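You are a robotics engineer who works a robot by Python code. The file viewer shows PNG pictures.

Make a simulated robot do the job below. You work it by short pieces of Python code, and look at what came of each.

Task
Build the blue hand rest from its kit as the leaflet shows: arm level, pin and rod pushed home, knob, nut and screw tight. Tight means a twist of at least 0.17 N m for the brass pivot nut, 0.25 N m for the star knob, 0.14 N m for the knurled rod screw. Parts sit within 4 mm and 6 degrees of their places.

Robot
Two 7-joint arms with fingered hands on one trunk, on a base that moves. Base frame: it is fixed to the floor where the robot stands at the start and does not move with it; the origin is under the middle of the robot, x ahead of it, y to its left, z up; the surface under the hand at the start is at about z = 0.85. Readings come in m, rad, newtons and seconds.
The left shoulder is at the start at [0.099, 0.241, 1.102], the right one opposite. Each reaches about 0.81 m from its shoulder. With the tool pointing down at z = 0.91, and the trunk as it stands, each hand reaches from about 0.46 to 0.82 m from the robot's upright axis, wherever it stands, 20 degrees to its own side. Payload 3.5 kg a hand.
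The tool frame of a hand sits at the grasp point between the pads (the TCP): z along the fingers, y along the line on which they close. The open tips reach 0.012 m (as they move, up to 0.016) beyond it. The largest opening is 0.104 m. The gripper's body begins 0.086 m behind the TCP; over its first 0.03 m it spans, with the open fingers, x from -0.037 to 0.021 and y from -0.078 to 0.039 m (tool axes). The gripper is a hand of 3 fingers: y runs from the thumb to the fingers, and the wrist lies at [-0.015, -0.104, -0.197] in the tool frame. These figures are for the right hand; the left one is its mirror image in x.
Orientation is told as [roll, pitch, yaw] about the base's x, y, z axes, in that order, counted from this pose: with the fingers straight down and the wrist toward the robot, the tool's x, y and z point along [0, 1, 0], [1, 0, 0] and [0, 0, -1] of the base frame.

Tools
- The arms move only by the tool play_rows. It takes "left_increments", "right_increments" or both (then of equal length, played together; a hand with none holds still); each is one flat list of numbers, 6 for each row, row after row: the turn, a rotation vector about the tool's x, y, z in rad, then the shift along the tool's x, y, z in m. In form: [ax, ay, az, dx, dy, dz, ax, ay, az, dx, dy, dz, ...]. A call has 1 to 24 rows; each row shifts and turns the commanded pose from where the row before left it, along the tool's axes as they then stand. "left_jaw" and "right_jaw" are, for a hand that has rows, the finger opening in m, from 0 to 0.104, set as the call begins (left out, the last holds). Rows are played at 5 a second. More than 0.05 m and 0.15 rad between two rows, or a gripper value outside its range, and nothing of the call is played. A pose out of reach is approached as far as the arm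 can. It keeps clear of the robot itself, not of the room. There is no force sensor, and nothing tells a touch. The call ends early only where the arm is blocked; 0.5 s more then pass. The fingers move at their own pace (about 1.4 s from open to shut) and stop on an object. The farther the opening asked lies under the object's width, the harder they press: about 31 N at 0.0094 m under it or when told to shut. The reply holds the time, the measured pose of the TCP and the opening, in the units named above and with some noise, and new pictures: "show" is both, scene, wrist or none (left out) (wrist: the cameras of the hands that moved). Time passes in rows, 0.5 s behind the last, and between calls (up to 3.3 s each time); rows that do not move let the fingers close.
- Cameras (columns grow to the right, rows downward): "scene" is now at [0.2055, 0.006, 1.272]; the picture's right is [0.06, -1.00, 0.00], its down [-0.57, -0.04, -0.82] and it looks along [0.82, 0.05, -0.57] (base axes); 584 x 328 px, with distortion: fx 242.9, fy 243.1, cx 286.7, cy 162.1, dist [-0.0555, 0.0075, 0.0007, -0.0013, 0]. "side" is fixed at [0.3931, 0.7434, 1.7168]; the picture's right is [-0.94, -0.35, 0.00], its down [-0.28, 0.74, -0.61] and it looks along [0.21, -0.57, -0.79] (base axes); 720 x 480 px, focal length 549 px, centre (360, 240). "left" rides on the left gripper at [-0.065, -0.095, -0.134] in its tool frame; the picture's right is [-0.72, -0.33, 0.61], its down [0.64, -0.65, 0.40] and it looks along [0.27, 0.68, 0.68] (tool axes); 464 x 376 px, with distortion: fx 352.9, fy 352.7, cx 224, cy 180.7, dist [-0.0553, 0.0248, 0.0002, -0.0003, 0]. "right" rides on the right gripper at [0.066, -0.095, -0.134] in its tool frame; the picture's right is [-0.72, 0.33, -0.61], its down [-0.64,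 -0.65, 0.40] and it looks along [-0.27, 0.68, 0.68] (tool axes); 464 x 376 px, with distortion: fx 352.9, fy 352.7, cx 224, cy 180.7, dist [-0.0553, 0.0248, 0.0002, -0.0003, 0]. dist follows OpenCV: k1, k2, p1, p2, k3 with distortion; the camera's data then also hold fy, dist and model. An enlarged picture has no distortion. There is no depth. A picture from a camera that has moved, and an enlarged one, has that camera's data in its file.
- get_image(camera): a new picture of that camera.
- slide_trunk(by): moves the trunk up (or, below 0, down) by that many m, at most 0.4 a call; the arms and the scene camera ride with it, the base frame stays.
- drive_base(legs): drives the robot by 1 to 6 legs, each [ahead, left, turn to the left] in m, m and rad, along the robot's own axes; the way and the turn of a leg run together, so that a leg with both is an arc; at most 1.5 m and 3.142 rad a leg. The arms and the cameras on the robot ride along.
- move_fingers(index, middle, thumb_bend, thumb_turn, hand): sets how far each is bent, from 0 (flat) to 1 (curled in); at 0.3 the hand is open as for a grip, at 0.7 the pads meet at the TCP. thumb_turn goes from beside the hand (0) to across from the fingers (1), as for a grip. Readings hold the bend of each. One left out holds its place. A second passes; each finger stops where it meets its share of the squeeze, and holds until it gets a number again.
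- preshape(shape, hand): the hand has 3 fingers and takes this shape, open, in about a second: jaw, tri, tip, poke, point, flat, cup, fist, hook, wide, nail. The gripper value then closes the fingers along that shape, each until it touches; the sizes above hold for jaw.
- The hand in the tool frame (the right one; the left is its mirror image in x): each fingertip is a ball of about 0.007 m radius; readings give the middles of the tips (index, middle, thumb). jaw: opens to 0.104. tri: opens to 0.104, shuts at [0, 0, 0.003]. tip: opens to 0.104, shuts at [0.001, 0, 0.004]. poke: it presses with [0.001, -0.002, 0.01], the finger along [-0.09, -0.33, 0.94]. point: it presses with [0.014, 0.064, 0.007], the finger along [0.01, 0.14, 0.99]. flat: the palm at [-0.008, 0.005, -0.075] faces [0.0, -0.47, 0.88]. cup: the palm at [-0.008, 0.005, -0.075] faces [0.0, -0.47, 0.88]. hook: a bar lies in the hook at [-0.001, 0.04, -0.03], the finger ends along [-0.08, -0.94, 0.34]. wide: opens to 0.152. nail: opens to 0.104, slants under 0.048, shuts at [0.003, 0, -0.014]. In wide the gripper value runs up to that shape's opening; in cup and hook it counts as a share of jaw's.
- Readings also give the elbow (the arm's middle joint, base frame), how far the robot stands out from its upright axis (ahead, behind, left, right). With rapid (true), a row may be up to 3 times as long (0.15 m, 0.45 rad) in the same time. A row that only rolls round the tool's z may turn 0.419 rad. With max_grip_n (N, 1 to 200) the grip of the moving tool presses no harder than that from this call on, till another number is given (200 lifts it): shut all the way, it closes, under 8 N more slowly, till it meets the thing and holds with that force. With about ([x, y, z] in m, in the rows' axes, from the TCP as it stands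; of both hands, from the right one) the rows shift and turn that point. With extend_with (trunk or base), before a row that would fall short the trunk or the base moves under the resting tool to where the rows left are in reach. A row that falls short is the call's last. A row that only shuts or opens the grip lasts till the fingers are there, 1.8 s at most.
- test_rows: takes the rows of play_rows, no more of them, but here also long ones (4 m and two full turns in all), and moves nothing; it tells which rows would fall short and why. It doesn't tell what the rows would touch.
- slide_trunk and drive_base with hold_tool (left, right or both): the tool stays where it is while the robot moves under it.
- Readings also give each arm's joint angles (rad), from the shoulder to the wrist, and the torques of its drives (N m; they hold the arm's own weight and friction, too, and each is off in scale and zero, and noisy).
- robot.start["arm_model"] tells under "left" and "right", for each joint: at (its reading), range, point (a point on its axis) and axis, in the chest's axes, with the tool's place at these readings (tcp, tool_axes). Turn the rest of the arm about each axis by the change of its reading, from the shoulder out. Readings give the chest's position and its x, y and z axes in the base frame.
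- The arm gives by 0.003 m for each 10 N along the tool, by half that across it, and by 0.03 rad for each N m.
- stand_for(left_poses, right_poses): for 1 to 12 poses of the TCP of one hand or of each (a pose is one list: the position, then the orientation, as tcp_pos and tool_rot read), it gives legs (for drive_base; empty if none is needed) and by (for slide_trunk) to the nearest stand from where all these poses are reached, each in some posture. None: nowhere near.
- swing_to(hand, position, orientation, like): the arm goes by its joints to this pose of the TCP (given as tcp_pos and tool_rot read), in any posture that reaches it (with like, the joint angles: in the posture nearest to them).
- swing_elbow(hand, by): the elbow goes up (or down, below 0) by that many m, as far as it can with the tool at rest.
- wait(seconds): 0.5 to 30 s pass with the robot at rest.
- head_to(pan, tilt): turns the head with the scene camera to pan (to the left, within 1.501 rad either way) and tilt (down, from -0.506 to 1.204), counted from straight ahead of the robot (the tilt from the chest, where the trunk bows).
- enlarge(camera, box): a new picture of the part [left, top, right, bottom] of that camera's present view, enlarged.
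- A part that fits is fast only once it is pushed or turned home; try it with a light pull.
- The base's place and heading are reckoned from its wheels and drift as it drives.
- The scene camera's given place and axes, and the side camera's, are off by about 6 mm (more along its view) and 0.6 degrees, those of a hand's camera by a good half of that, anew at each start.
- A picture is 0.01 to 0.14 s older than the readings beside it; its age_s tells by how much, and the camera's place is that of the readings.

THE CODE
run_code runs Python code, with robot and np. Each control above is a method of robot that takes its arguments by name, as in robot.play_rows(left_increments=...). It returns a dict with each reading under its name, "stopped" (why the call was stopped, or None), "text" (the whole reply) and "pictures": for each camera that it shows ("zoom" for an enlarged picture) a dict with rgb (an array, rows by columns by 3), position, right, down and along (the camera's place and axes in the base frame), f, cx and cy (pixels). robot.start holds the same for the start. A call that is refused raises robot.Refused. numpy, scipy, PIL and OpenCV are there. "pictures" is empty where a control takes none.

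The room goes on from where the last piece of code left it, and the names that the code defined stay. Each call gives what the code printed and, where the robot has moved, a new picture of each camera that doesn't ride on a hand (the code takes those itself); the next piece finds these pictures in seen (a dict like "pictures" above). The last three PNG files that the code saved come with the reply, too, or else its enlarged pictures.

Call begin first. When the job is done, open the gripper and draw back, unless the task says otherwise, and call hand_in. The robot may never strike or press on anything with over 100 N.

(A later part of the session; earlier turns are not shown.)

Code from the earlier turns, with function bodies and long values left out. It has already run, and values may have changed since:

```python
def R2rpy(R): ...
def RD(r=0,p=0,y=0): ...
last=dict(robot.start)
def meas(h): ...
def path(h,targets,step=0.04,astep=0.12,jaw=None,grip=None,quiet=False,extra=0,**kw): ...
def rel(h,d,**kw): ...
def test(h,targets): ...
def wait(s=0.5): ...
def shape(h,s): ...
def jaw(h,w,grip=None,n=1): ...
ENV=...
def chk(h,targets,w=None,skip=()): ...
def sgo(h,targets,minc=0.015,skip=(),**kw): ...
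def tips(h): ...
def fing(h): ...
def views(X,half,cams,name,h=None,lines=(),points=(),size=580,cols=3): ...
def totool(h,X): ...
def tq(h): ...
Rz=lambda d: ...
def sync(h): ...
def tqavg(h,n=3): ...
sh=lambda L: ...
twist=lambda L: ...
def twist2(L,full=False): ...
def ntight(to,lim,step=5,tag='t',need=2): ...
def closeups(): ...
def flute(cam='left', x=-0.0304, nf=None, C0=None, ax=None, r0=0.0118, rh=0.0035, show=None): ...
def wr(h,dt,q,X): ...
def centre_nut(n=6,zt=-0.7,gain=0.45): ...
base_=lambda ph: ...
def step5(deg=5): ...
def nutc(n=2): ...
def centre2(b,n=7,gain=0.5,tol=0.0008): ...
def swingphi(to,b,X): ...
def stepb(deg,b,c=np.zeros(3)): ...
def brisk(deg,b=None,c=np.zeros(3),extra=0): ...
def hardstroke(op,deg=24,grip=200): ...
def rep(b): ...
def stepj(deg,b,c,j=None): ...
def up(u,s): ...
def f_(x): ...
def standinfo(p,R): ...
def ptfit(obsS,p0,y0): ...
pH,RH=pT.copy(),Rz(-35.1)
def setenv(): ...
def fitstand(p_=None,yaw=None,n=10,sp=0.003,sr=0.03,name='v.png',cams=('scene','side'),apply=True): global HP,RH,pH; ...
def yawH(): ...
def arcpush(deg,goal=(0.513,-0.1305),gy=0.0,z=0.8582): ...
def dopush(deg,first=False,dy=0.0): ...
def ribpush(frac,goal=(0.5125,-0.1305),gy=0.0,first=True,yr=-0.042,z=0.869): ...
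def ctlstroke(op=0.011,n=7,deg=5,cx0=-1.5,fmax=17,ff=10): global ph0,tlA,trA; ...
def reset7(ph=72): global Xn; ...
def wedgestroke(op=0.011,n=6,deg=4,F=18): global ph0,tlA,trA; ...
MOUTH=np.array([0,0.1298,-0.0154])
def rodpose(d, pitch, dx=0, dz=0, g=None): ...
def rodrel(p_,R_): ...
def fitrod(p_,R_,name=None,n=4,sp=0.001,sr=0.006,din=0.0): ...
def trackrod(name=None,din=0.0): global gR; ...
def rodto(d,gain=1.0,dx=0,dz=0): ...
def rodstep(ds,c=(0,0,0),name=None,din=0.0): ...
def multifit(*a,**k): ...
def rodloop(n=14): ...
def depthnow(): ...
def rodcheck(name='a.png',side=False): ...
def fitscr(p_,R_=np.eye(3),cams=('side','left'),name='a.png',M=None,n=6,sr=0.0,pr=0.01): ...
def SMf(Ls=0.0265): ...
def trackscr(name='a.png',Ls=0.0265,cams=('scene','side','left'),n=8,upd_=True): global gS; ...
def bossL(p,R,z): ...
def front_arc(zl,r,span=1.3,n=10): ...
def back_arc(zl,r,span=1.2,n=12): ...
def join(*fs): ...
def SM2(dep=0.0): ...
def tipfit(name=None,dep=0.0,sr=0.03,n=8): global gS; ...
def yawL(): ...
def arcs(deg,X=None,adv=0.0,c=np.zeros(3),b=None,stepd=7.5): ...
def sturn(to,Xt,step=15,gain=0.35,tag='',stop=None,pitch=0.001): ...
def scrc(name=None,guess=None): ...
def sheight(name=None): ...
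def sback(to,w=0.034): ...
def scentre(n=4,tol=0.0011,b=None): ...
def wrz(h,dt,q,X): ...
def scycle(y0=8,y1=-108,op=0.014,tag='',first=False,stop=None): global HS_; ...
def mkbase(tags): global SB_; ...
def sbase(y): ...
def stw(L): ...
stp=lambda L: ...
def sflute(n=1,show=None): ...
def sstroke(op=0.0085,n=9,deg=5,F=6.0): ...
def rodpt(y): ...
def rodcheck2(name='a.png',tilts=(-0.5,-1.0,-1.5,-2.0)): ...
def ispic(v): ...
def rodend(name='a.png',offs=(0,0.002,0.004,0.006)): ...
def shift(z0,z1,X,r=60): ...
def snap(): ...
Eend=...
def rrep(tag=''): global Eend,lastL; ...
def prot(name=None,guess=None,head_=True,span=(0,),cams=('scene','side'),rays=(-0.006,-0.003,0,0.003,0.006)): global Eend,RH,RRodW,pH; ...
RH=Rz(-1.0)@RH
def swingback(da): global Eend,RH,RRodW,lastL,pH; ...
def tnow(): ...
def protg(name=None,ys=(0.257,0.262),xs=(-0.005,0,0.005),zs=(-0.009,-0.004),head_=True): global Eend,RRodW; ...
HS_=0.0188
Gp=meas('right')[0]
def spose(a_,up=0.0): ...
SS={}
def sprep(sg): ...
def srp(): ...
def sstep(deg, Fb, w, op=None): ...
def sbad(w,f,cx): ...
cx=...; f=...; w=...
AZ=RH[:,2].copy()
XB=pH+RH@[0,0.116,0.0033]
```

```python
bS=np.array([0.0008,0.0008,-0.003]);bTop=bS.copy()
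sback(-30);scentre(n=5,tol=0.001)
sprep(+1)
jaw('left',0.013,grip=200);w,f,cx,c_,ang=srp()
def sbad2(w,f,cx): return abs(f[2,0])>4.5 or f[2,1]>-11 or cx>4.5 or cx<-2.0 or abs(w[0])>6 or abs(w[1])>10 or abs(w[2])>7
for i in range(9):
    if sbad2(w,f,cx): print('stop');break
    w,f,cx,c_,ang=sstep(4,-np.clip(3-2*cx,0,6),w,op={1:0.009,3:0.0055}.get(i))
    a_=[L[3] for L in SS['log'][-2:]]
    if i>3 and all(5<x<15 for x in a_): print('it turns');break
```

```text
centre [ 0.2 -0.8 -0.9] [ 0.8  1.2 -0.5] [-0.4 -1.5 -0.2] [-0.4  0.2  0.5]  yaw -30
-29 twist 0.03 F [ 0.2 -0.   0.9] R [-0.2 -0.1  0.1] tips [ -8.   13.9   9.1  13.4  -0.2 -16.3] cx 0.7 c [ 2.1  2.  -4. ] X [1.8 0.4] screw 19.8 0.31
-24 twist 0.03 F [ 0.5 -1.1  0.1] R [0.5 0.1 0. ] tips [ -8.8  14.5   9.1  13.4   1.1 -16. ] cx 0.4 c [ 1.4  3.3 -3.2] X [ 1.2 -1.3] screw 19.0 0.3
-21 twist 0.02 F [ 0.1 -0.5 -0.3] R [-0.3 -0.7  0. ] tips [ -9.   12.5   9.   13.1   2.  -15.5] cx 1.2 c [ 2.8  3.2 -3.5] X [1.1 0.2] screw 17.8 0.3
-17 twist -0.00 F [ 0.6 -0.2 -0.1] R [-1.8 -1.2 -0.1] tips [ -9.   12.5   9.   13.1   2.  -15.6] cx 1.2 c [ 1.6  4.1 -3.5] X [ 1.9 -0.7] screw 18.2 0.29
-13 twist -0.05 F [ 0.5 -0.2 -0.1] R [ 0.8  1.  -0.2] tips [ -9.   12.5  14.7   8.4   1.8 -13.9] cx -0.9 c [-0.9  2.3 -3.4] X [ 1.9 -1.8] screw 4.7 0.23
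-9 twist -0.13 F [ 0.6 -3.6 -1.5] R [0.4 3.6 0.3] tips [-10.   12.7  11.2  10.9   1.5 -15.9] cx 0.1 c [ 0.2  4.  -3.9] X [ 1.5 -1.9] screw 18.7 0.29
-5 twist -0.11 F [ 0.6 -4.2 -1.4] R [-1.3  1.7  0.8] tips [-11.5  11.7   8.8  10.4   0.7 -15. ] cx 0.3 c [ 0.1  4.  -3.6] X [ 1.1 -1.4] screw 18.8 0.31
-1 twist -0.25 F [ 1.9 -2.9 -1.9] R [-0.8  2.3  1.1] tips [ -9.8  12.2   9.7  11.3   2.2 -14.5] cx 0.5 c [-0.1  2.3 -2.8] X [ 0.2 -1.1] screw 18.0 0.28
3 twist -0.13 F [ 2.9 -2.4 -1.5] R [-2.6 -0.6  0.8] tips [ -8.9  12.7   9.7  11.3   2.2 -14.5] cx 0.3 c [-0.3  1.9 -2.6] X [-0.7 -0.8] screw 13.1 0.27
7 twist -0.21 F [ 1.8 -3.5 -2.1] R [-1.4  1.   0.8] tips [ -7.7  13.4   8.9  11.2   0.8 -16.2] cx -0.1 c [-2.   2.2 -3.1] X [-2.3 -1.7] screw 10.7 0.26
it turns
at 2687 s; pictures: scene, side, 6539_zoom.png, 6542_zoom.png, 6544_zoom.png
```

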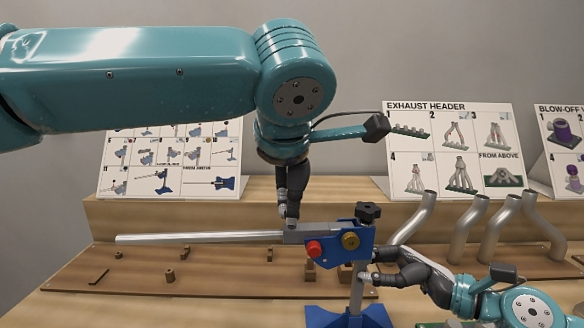

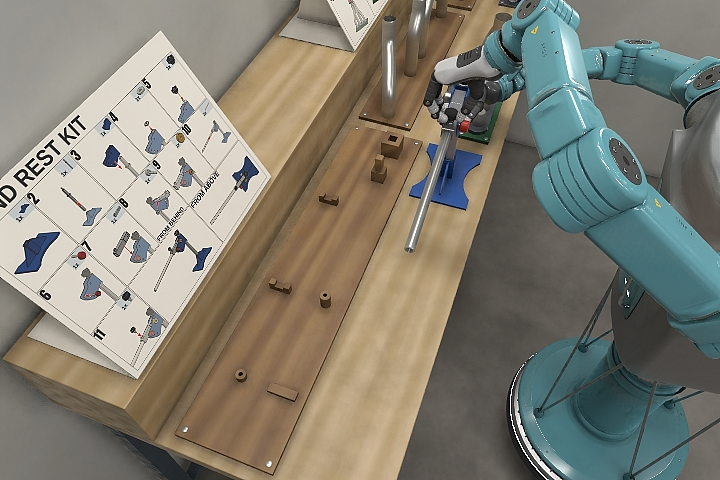

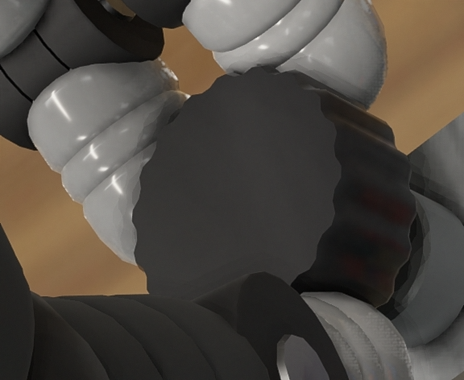

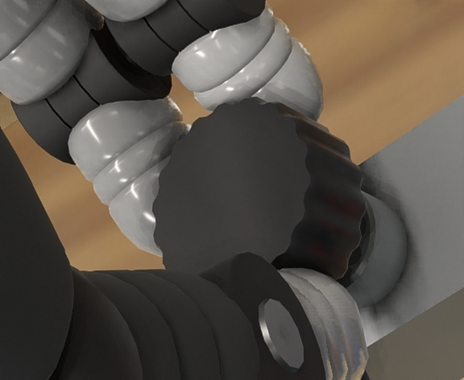

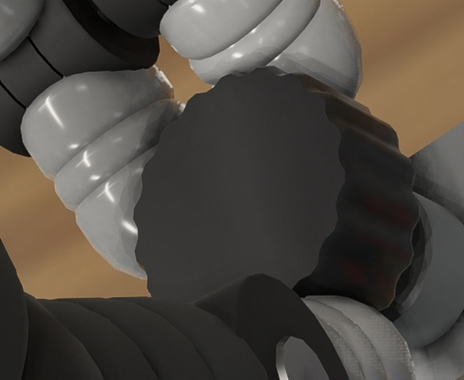

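```python
print(test('left',arcs(24,stepd=8))[:120])
for i in range(5):
    if sbad2(w,f,cx): print('stop');break
    w,f,cx,c_,ang=sstep(4,-np.clip(2.5-2*cx,0,6),w,op=0.009 if i==2 else None)
def sopen():
    f=np.array(last['left_fingertips'])*1000
    if f[2,1]>-10.5 or abs(f[2,0])>6: print('NOT OPENED',f.round(1));return False
    jaw('left',0.016,grip=200);jaw('left',0.034,grip=200);sync('left');return True
if sopen():
    print(protg('a.png'));AZ=RH[:,2].copy();XB=pH+RH@[0,0.116,0.0033];print(pH,sflute()[1:],sflute()[1:])
```

```text
every row is in reach
left fingertips at the last pose, as now bent (base frame): [[0.522, -0.004, 1.108], [0.51, 0.008,
11 twist -0.20 F [ 2.1 -4.3 -2.2] R [-1.4  1.7  1. ] tips [ -8.7  14.2   9.   10.    0.8 -16.2] cx -1.0 c [-2.4  4.1 -3.1] X [-0.3 -1.4] screw 7.9 0.28
15 twist -0.16 F [ 1.8 -4.7 -2.4] R [-0.4  3.4  0.8] tips [ -9.1  13.    9.   10.    0.4 -14.4] cx -0.5 c [-2.   2.6 -1.6] X [-0.8 -0.9] screw 6.6 0.3
19 twist -0.01 F [ 2.  -4.3 -1.9] R [-1.3  0.8  1.3] tips [ -8.2  15.2   9.   10.   -2.1 -16.2] cx -1.4 c [-3.6  3.7 -2.1] X [-0.4 -0.9] screw 8.2 0.28
24 twist 0.03 F [ 2.8 -3.7 -1.8] R [-1.8  1.2  0.7] tips [ -9.   14.2   9.   10.   -2.1 -16.2] cx -1.0 c [-2.1  4.4 -1.8] X [-0.3  0.8] screw 5.3 0.26
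28 twist 0.00 F [ 2.6 -4.2 -0.9] R [-0.2  2.7  0.8] tips [ -8.3  14.2   9.   10.   -0.9 -14.8] cx -1.0 c [-2.7  2.  -2.2] X [-2.1 -1.6] screw 2.6 0.28
(2692.4, array([ -0. , 257.3,  -6.9]), [151, 151, 151], 1.2, -0.62)
[ 0.5114 -0.1185  1.0954] (3.8, 0.29) (4.1, 0.29)
at 2693 s; pictures: scene, side, a.png
```

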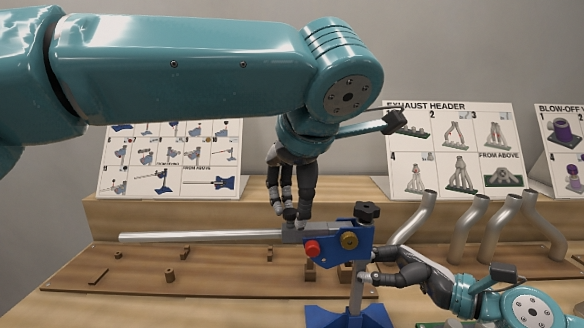

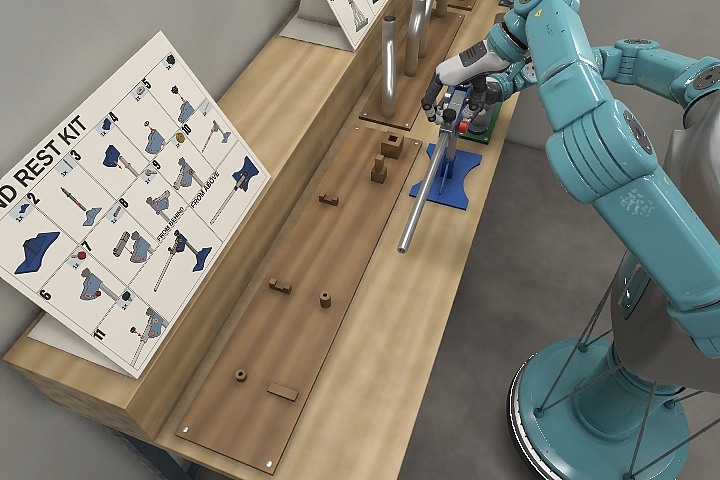

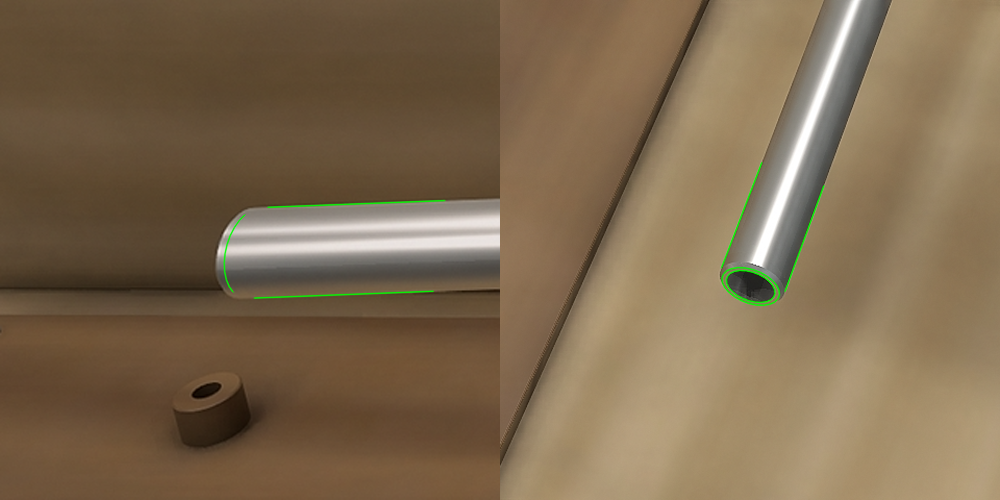

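```python
sback(-50);scentre(n=5,tol=0.001)
sprep(+1)
jaw('left',0.013,grip=200);w,f,cx,c_,ang=srp()
for i in range(13):
    if sbad2(w,f,cx): print('stop');break
    w,f,cx,c_,ang=sstep(5,-np.clip(1.5-2*cx,0,5),w,op={0:0.009}.get(i))
if sopen():
    print(protg());AZ=RH[:,2].copy();XB=pH+RH@[0,0.116,0.0033];print(pH,sflute()[1:],sflute()[1:],sheight())
```

```text
centre [ 1.1 -0.4  0.2] [ 1.   0.1 -0.6] [-0.9  0.4  1.4] [ 0.8  0.1 -0.5] [ 0.7 -0.2  0.3]  yaw -50
-49 twist 0.01 F [ 0.1 -0.3  0.3] R [-1.7 -0.6  0.2] tips [ -8.5  13.    8.8  13.6  -1.  -14.7] cx 1.2 c [ 1.7  1.2 -2.7] X [ 2.1 -1. ] screw 3.7 0.32
-43 twist -0.06 F [-0.2  0.3 -0.8] R [-0.9 -1.5  0.4] tips [ -8.2  12.1   7.9  13.7   0.2 -15.7] cx 1.6 c [ 0.7 -0.2 -2.5] X [ 0.4 -0.8] screw 2.6 0.3
-39 twist -0.09 F [ 1.  -0.1 -2.3] R [-2.3 -2.8  0.8] tips [ -8.2  12.5   8.5  14.3  -0.3 -15.8] cx 1.7 c [ 1.2 -0.6 -2.8] X [ 0.7 -0.2] screw 16.3 0.29
-34 twist 0.03 F [ 0.3  1.1 -0.3] R [-1.8 -2.3  0.6] tips [ -8.2  12.5   7.8  13.8  -0.3 -15.8] cx 1.5 c [ 1.4 -0.4 -2.6] X [0.9 0.1] screw 12.2 0.28
-29 twist -0.09 F [-0.3 -0.2 -2.5] R [-2.2 -1.8  0.7] tips [ -8.2  12.5   9.4  14.1  -0.3 -15.8] cx 1.6 c [ 2.5  0.7 -2.5] X [2.2 0.1] screw 6.8 0.29
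-24 twist 0.01 F [-0.1  0.4 -0.6] R [-1.7 -2.5  0.6] tips [ -7.7  13.2   8.4  13.8  -1.  -16. ] cx 1.2 c [ 2.1  0.1 -2.3] X [1.1 0.3] screw 1.3 0.29
-19 twist 0.01 F [ 0.2 -1.1 -1.1] R [-2.7 -2.4  0.7] tips [ -8.8  12.7   8.4  13.8   0.6 -16.3] cx 1.4 c [ 3.1  0.9 -2.5] X [1.9 0.7] screw 17.1 0.29
-13 twist 0.02 F [-0.3  0.8  0. ] R [-0.2 -0.4  0.3] tips [ -8.8  12.7   9.4  14.1   0.6 -16.3] cx 1.5 c [ 1.2 -0.2 -2.4] X [ 0.2 -0.6] screw 12.1 0.29
-8 twist -0.07 F [ 0.4 -0.9 -1.4] R [-2.6 -1.9  0.9] tips [ -9.5  11.9   7.3  14.8   0.6 -16.3] cx 2.2 c [ 2.2  0.4 -2.6] X [1.1 0.1] screw 7.7 0.28
-3 twist 0.04 F [-0.1  0.3 -0.1] R [-1.1 -2.   0.4] tips [ -9.5  12.5   9.7  14.6   0.6 -16.3] cx 1.8 c [ 2.6  0.5 -2.7] X [0.6 0.8] screw 1.5 0.28
1 twist -0.03 F [ 0.3  0.4 -0.1] R [-0.2 -0.5  0.2] tips [ -8.8  13.    9.7  14.6  -1.3 -16.1] cx 1.6 c [ 2.4  1.  -2.5] X [0.8 0.5] screw 16.9 0.28
7 twist 0.05 F [ 1.6 -0.  -2.4] R [0.  0.1 0.2] tips [ -8.9  11.8   9.7  14.6  -0.2 -15.7] cx 2.2 c [ 3.6  0.5 -2.6] X [0.7 1.6] screw 11.5 0.25
12 twist 0.05 F [ 1.5  0.4 -1.5] R [-1.1 -1.6  0.5] tips [ -7.7  11.9   9.9  13.3  -0.2 -15.7] cx 1.5 c [ 3.   2.4 -2.7] X [2.1 1.3] screw 7.0 0.25
16 twist 0.06 F [ 1.5  0.6 -0.8] R [-1.4 -2.8  0.4] tips [ -7.7  11.9   9.9  13.3  -0.2 -15.7] cx 1.5 c [ 3.   1.8 -2.5] X [0.6 1.2] screw 2.3 0.27
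(2716.4, array([ -0. , 257.9,  -9.4]), [150, 150, 150], 1.6, -0.18)
[ 0.5119 -0.1189  1.095 ] (3.0, 0.3) (2.8, 0.3) (np.float64(0.019084042629902), array([0. , 0.1, 0. ]))
at 2716 s; pictures: scene, side, 6697_zoom.png, 6699_zoom.png, 6701_zoom.png
```

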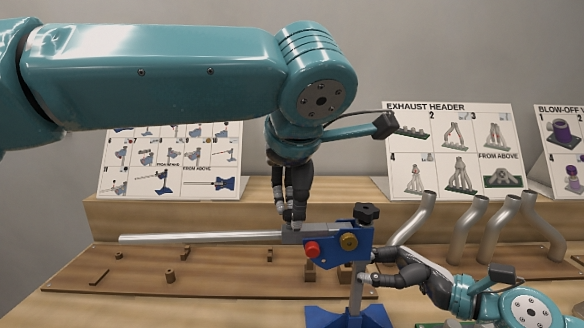

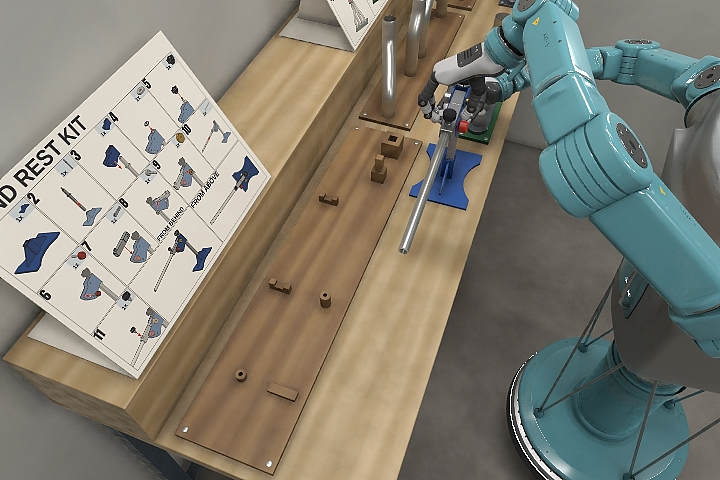

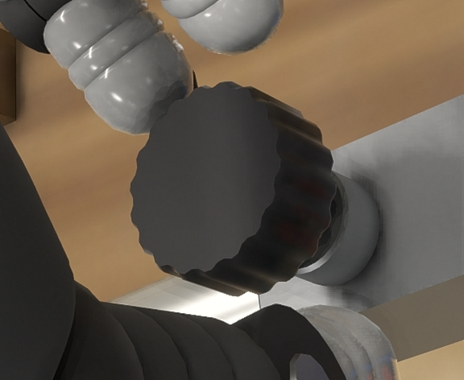

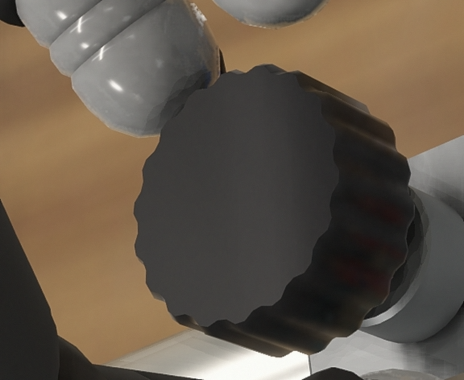

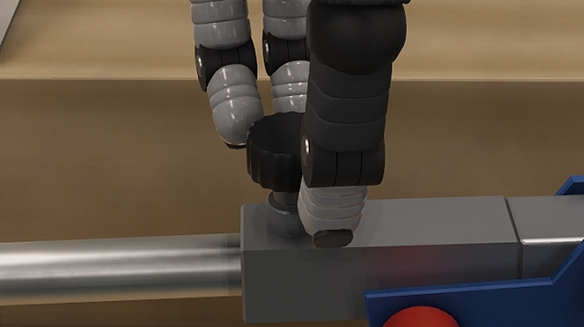

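```python
SA=-57.0
rel('left',AZ*0.02,step=0.008,quiet=True);rel('left',AZ*0.03,quiet=True)
print(protg());setenv()
ENV['rodH']=((np.minimum(pH+RH@MOUTH,Eend)-[0.009,0,0.009]).tolist(),(np.maximum(pH+RH@MOUTH,Eend)+[0.009,0,0.009]).tolist())
print(Eend,ENV['rodH'])
for R_ in (RD(0,0,0),RD(-20,0,0),RD(-40,0,0),RD(-60,0,0),RD(-85,0,0),RD(0,-60,-50),RD(0,-80,-40)):
    p_=Eend+[0,0.03,0];tg=[(p_+[0,0,0.08],R_),(p_,R_),(p_-[0,0.03,0],R_)]
    print(np.degrees(R2rpy(R_)).round(),chk('left',tg[:2],w=0.0),test('left',tg)[:150].replace('\n',' | '))
Rr=RH@RD(85,0,0);pr=meas('right')[0]
tg=[(pr-RH[:,1]*0.04,Rr),(pH+RH@[0,-0.042,-0.022],Rr),(pH+RH@[0,-0.022,-0.022],Rr)]
print(chk('right',tg[1:2],w=0.0,skip=('S_post',)),test('right',tg)[:200])
```

```text
(2718.1, array([  0.2, 257.8,  -9.4]), [149, 149, 149], 1.6, -0.19)
[0.5014 0.2686 1.0689] ([0.49244877803137677, 0.010929172980488289, 1.0598596254453883], [0.5173472626351431, 0.26861986217127254, 1.0881419385032556])
[0. 0. 0.] ((0.013, 'rodH', 3), True) every row is in reach | left fingertips at the last pose, as now bent (base frame): [[0.523, 0.261, 1.065], [0.523, 0.278, 1.066], [0.474, 0.269, 1.067]
[-20.   0.   0.] ((0.015, 'rodH', 0), True) every row is in reach | left fingertips at the last pose, as now bent (base frame): [[0.523, 0.26, 1.068], [0.523, 0.276, 1.063], [0.474, 0.268, 1.067]]
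[-40.   0.   0.] ((0.015, 'rodH', 0), True) every row is in reach | left fingertips at the last pose, as now bent (base frame): [[0.523, 0.26, 1.072], [0.523, 0.274, 1.061], [0.474, 0.267, 1.067]]
[-60.   0.   0.] ((0.016, 'rodH', 0), True) every row is in reach | left fingertips at the last pose, as now bent (base frame): [[0.523, 0.262, 1.074], [0.523, 0.27, 1.06], [0.474, 0.266, 1.068]]
[-85.   0.   0.] ((0.017, 'rodH', 0), True) every row is in reach | left fingertips at the last pose, as now bent (base frame): [[0.523, 0.265, 1.077], [0.523, 0.266, 1.06], [0.474, 0.266, 1.069]]
[ -0. -60. -50.] ((0.013, 'rodH', 0), True) left hand would fall short: row 1 (row 1: joint 5 at its end (1 is at the shoulder); short by 0.016 m and 0.087 rad; another posture of the arm reache
[ -0. -80. -40.] ((0.014, 'rodH', 0), False) left hand would fall short: row 1, 2, 3 (row 1: joint 7 at its end (1 is at the shoulder); short by 0.033 m and 0.175 rad; another posture of the arm 
((-0.008, 'S_br0', 0), True) every row is in reach
right fingertips at the last pose, as now bent (base frame): [[0.524, -0.136, 1.08], [0.525, -0.138, 1.063], [0.498, -0.139, 1.074]]
at 2718 s; pictures: scene, side, 6708_zoom.png, 6710_zoom.png, 6712_zoom.png
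```

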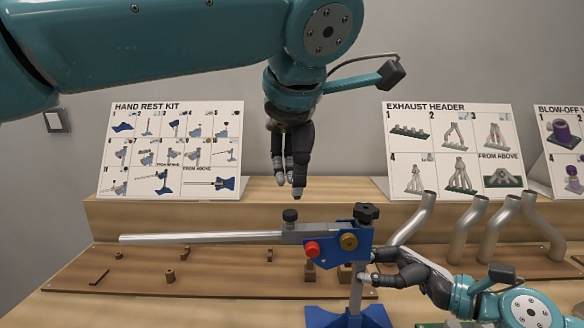

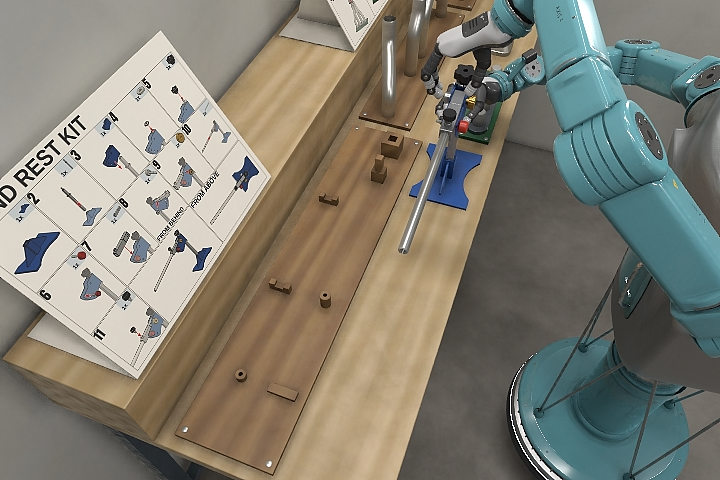

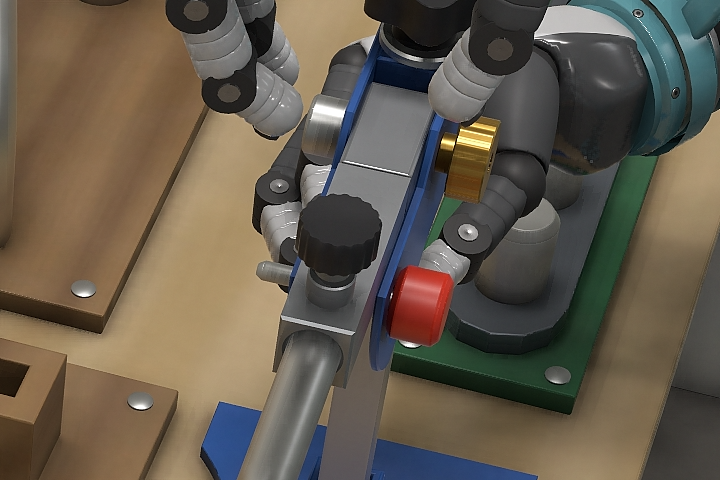

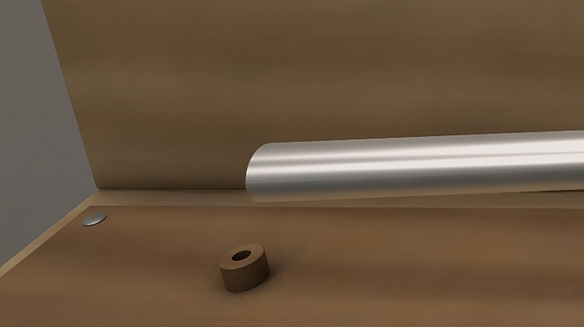

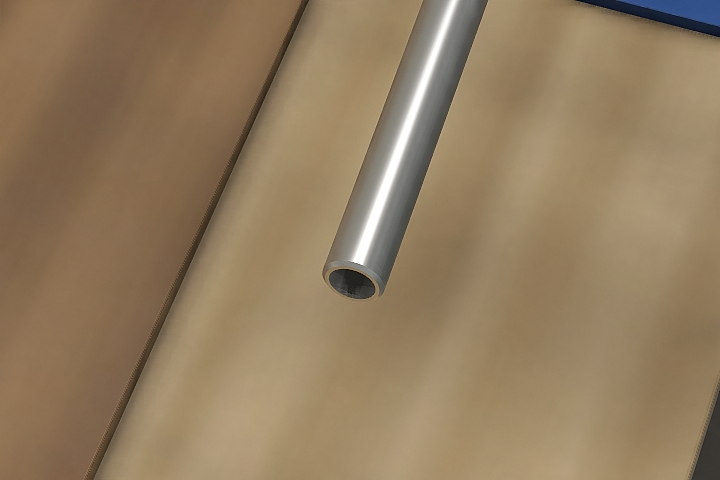

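```python
dR=(Eend-(pH+RH@MOUTH));dR/=np.linalg.norm(dR)
RL=Rz(1.6)@RD(-80,0,0)
bC=np.array([0.002,0.0018,0.0105])
pA=Eend+dR*0.035-RL@bC
tg=[(np.array([0.51,0.12,1.175]),RD(0,0,2)),(np.array([0.505,0.30,1.17]),RD(-30,0,2)),(pA+[0,0,0.07],RL),(pA,RL)]
print(chk('left',tg,w=0.034))
ok=sgo('left',tg[:2],step=0.04,astep=0.14)
if ok:
    shape('left','jaw');jaw('left',0.0,grip=200);sync('left');fing('left')
    ok=sgo('left',tg[2:],step=0.03,astep=0.14,minc=0.01)
if ok:
    rel('left',-dR*0.015,step=0.008,quiet=True,extra=1)
    print((tips('left')-Eend)@RH*1000)
    Z=views(Eend,0.035,['scene','side','left'],'v.png',h='left',lines=[np.array([Eend-dR*0.03,Eend+dR*0.03])])
```

```text
((0.033, 'rodH', 0), True)
left pos [0.504  0.2996 1.1691] rpy [-30.1  -0.1   2.3] err mm [-1.  -0.4 -0.9] deg [-0.1 -0.1  0.3] w 0.0347 q [ 2.38  1.17 -1.54  1.64  1.87 -1.31  0.77]
left w 0.0001 tips [-6.   3.2  3.9 11.4  1.9  4.5  0.1 -5.9  3.4] bend [0.7, 0.71, 0.7, 1.0]
left pos [0.4984 0.315  1.0722] rpy [-79.9   0.3   1.7] err mm [-0.   1.5  0.9] deg [0.1 0.3 0.1] w 0.0001 q [ 1.45  1.51 -1.21  1.73  2.88 -0.69  0.09]
[[ 0.3618 28.0129  9.7961]
 [-2.3939 30.5741 -6.8032]
 [-2.6647 31.576   2.9263]]
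at 2729 s; pictures: scene, side, v.png
```

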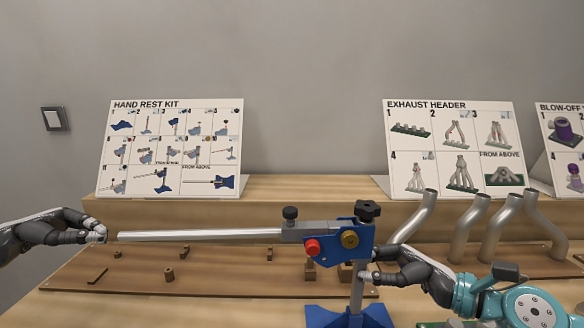

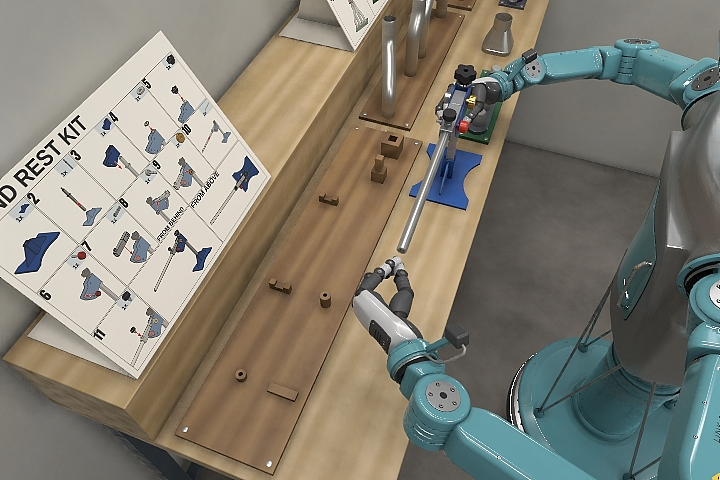

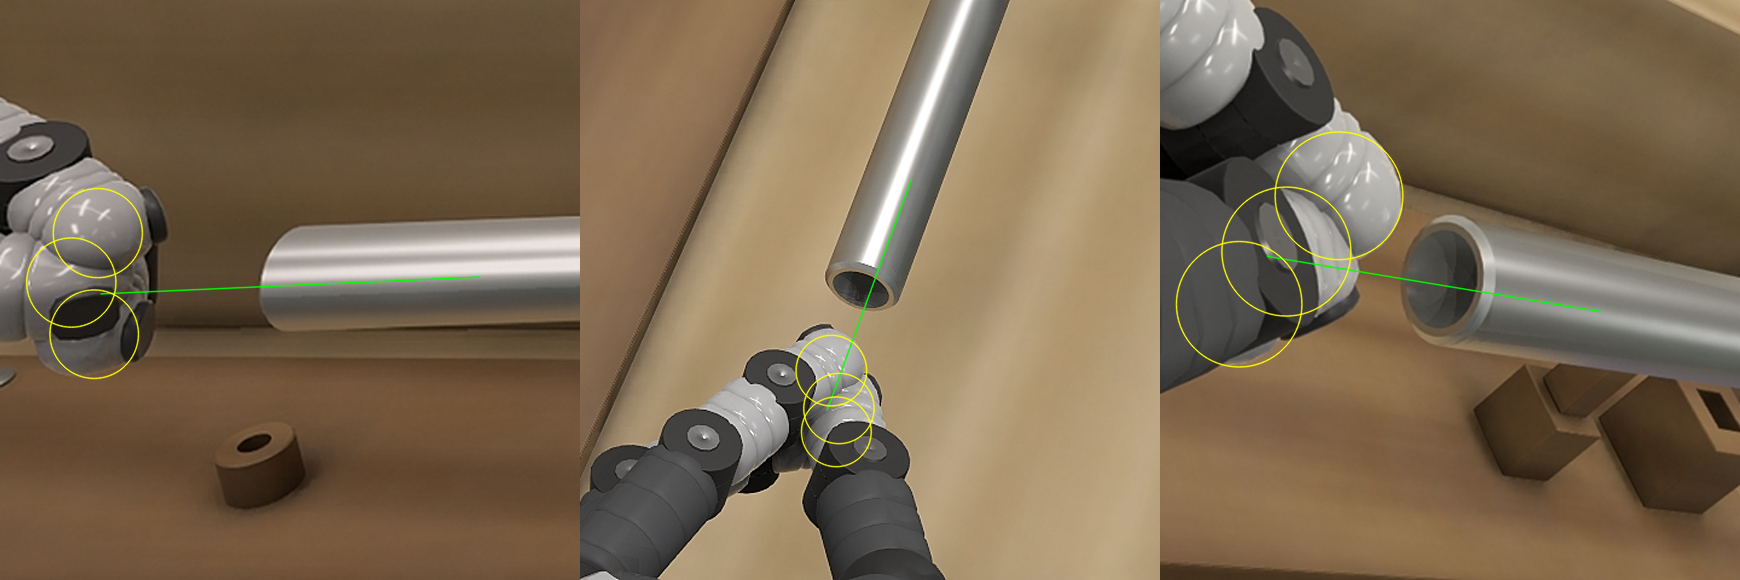

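```python
print(protg('a.png'))
jaw('left',0.025,grip=200);fing('left');jaw('left',0.0,grip=12);wait(0.5);fing('left');sync('left')
print(protg())
print((tips('left')-Eend)@RH*1000)
Z=views(Eend,0.035,['scene','side','left'],'v.png',h='left',lines=[np.array([Eend-dR*0.03,Eend+dR*0.03])])
```

```text
(2729.0, array([  0.1, 257.6,  -6.5]), [152, 152, 152], 1.2, -0.73)
left w 0.0246 tips [ -5.8  19.6   4.3  11.1  20.3   3.9   0.1 -19.5   3.1] bend [0.6, 0.6, 0.6, 1.0]
left w 0.0001 tips [-5.5  3.4  4.1 11.   1.7  2.7  0.2 -3.9  2.1] bend [0.71, 0.72, 0.72, 1.0]
(2732.7, array([  0.1, 257.6,  -6.5]), [151, 151, 151], 1.2, -0.74)
[[-0.9242 27.2297  9.4497]
 [-2.7566 31.6527 -6.4933]
 [-8.2806 30.1905  4.2635]]
at 2733 s; pictures: scene, side, a.png, v.png
```

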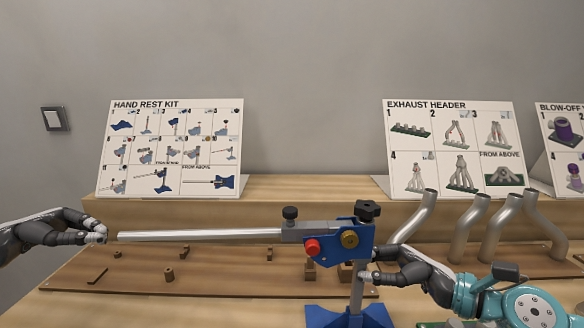

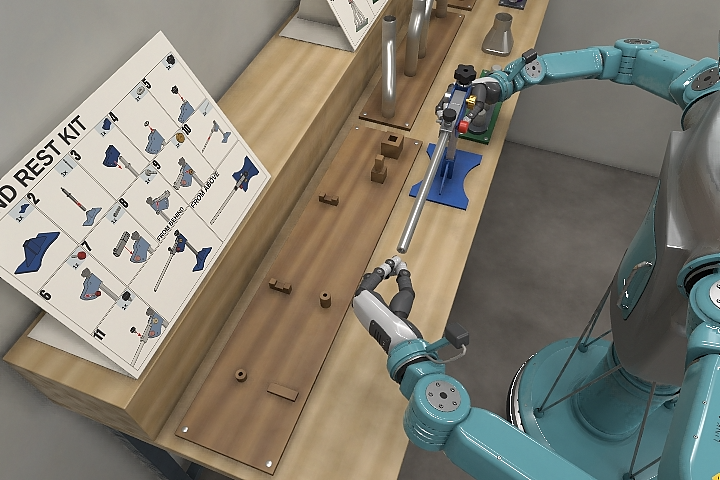

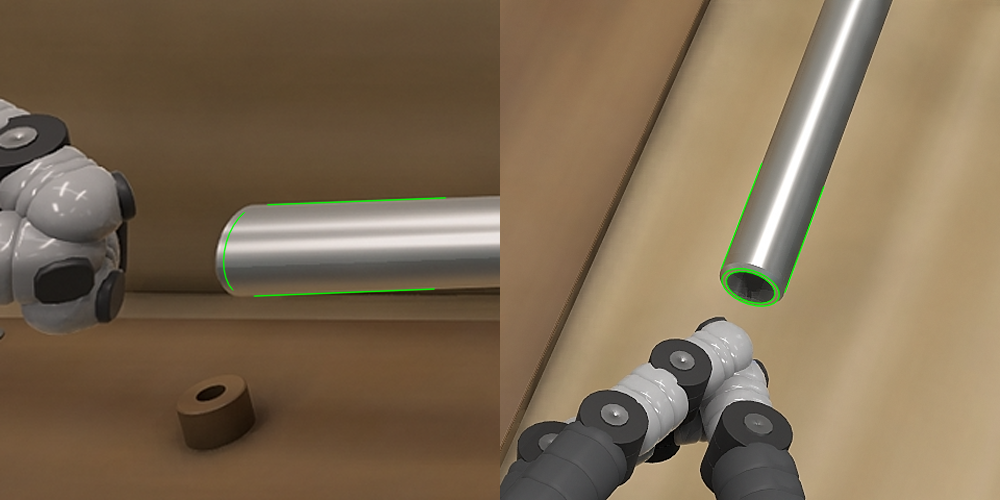

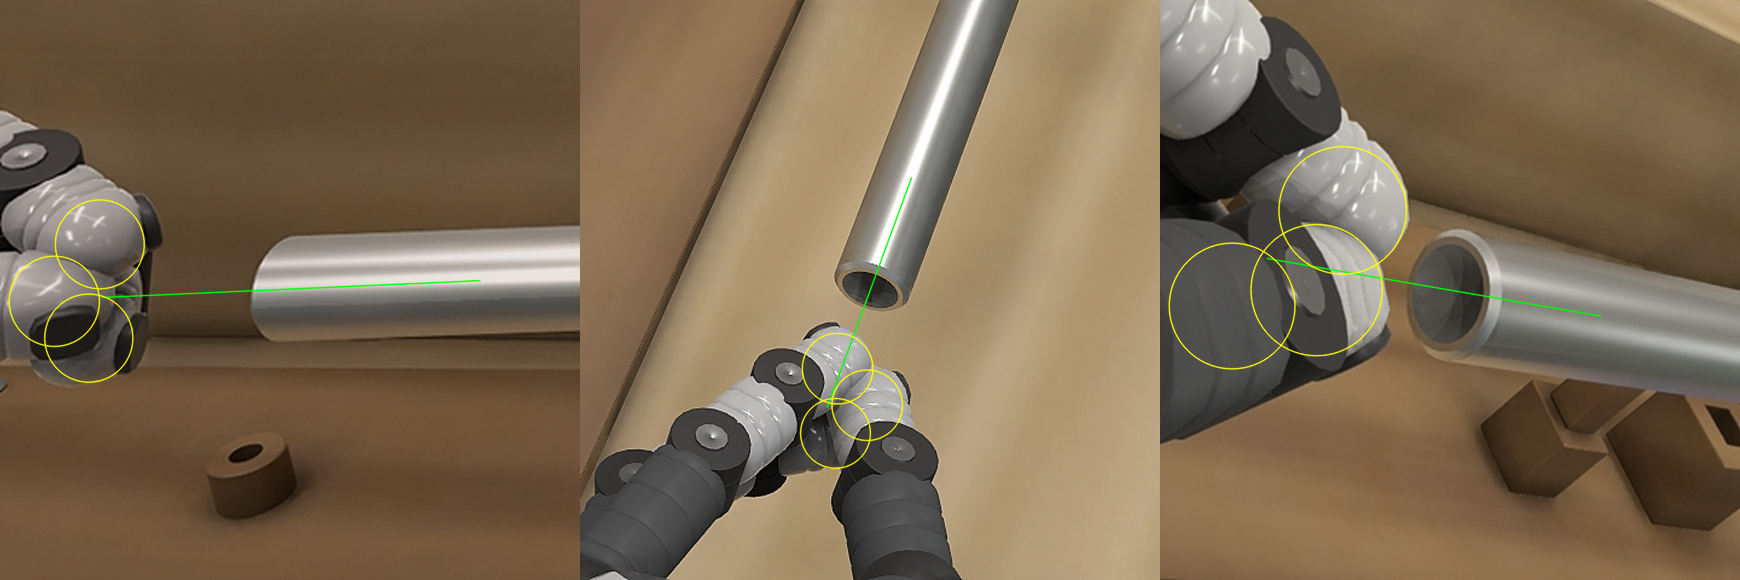

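```python
bC=np.mean(last['left_fingertips'],0);RL=Rz(1.2)@RD(-88,0,0)
sgo('left',[(Eend+dR*0.024-RL@bC,RL)],minc=0.0,step=0.01,extra=1)
print((tips('left')-Eend)@RH*1000)
sync('right');jaw('right',0.018,grip=200);print(protg());jaw('right',0.034,grip=200);sync('right');fing('right')
print(protg(),pH)
rel('right',-RH[:,1]*0.04,step=0.008,extra=1)
print(protg(),pH)
Z=views(pH+RH@[0,-0.012,-0.05],0.06,['scene','side','right'],'v.png',h='right')
```

```text
left pos [0.5023 0.2953 1.0697] rpy [-87.7   0.2   1.3] err mm [-0.1 -0.1 -0. ] deg [0.3 0.2 0.1] w 0.0001 q [ 0.52  1.07  0.03  1.76  2.26 -0.85  0.56]
[[ 2.8248 22.3314  6.5915]
 [ 1.0061 24.612  -9.7972]
 [-4.1222 24.7559  0.4619]]
(2736.4, array([  0.1, 257.6,  -7. ]), [151, 151, 145], 1.1, -0.53)
right w 0.0295 tips [  6.7  24.    4.3 -11.2  24.    4.1  -0.4 -24.3   3.1] bend [0.57, 0.57, 0.59, 1.0]
(2741.6, array([  0. , 257.6,  -4.9]), [151, 151, 136], 1.1, -0.97) [ 0.5112 -0.1187  1.0963]
right pos [ 0.5124 -0.1642  1.0027] rpy [84.6  0.   2.4] err mm [-0.6 -0.9 -0.4] deg [-0.   0.1 -0. ] w 0.0295 q [ 0.8   1.08 -0.62  1.91  2.23 -0.43  0.48]
(2742.9, array([  0.1, 257.5,  -4.8]), [151, 151, 137], 1.1, -0.98) [ 0.5112 -0.1186  1.0963]
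at 2743 s; pictures: scene, side, v.png
```

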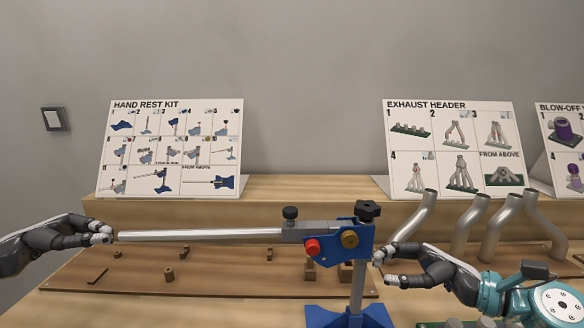

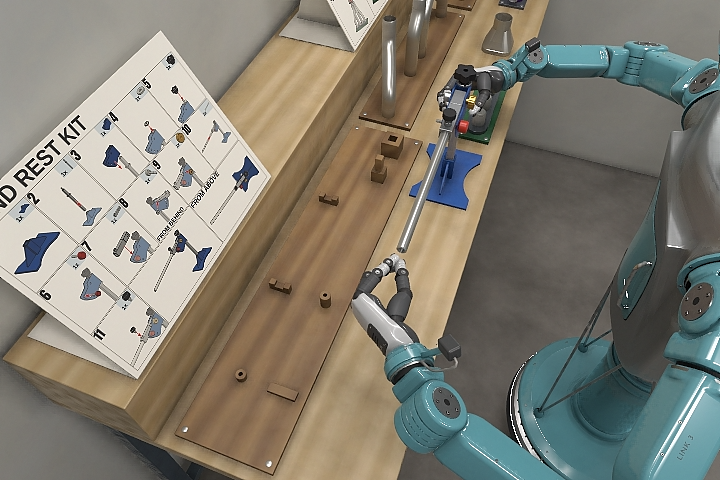

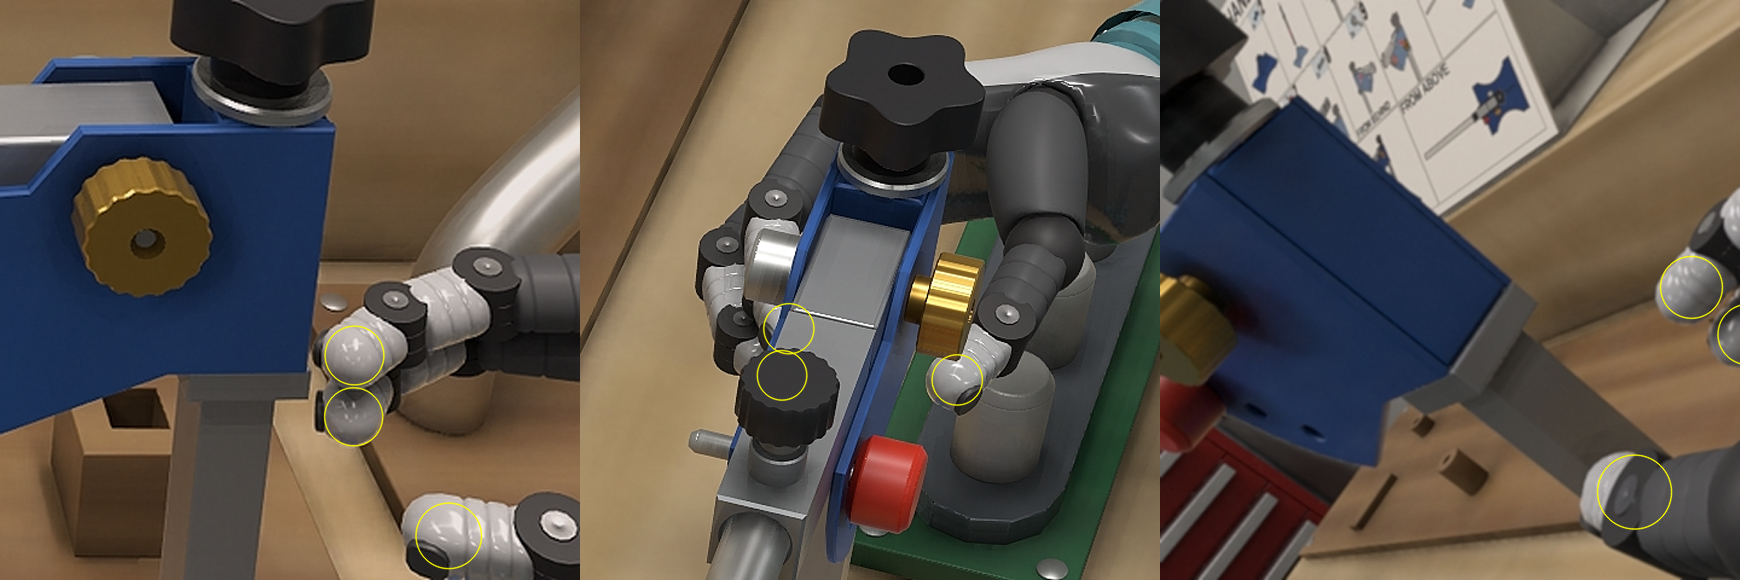

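```python
setenv()
jaw('right',0.0,grip=14);wait(0.5);sync('right');fing('right')
bCr=np.mean(last['right_fingertips'],0);Rr=RH@RD(88,0,0)
Xb=pH+RH@[0,-0.0117,-0.021]
tg=[(Xb-RH[:,1]*0.032-Rr@bCr,Rr)]
print(test('right',tg+[(Xb-RH[:,1]*0.002-Rr@bCr,Rr)])[:200])
path('right',tg,step=0.02,extra=1)
path('right',[(Xb-RH[:,1]*0.016-Rr@bCr,Rr)],step=0.006,extra=2)
print((tips('right')-Xb)@RH*1000)
Z=views(Xb,0.035,['scene','side','right'],'v.png',h='right')
```

```text
right w 0.0002 tips [  5.9   5.3   4.  -10.6   3.9   3.    0.2  -2.2   2.2] bend [0.7, 0.71, 0.7, 1.0]
every row is in reach
right fingertips at the last pose, as now bent (base frame): [[0.514, -0.131, 1.083], [0.513, -0.133, 1.066], [0.507, -0.134, 1.076]]
right pos [ 0.5101 -0.1645  1.0781] rpy [87.1  0.2  1.3] err mm [0.3 1.2 0.4] deg [0.1 0.2 0.1] w 0.0002 q [ 1.    1.16 -0.68  1.98  2.16 -0.4   0.76]
right pos [ 0.5088 -0.1483  1.0776] rpy [87.1  0.2  1.3] err mm [-0.7  1.4  0.1] deg [0.1 0.2 0.2] w 0.0002 q [ 1.06  1.15 -0.75  2.01  2.08 -0.35  0.85]
[[  2.2957 -13.4068   7.5177]
 [  0.8412 -14.9511  -8.9355]
 [ -5.2177 -15.4186   1.907 ]]
at 2747 s; pictures: scene, side, v.png
```

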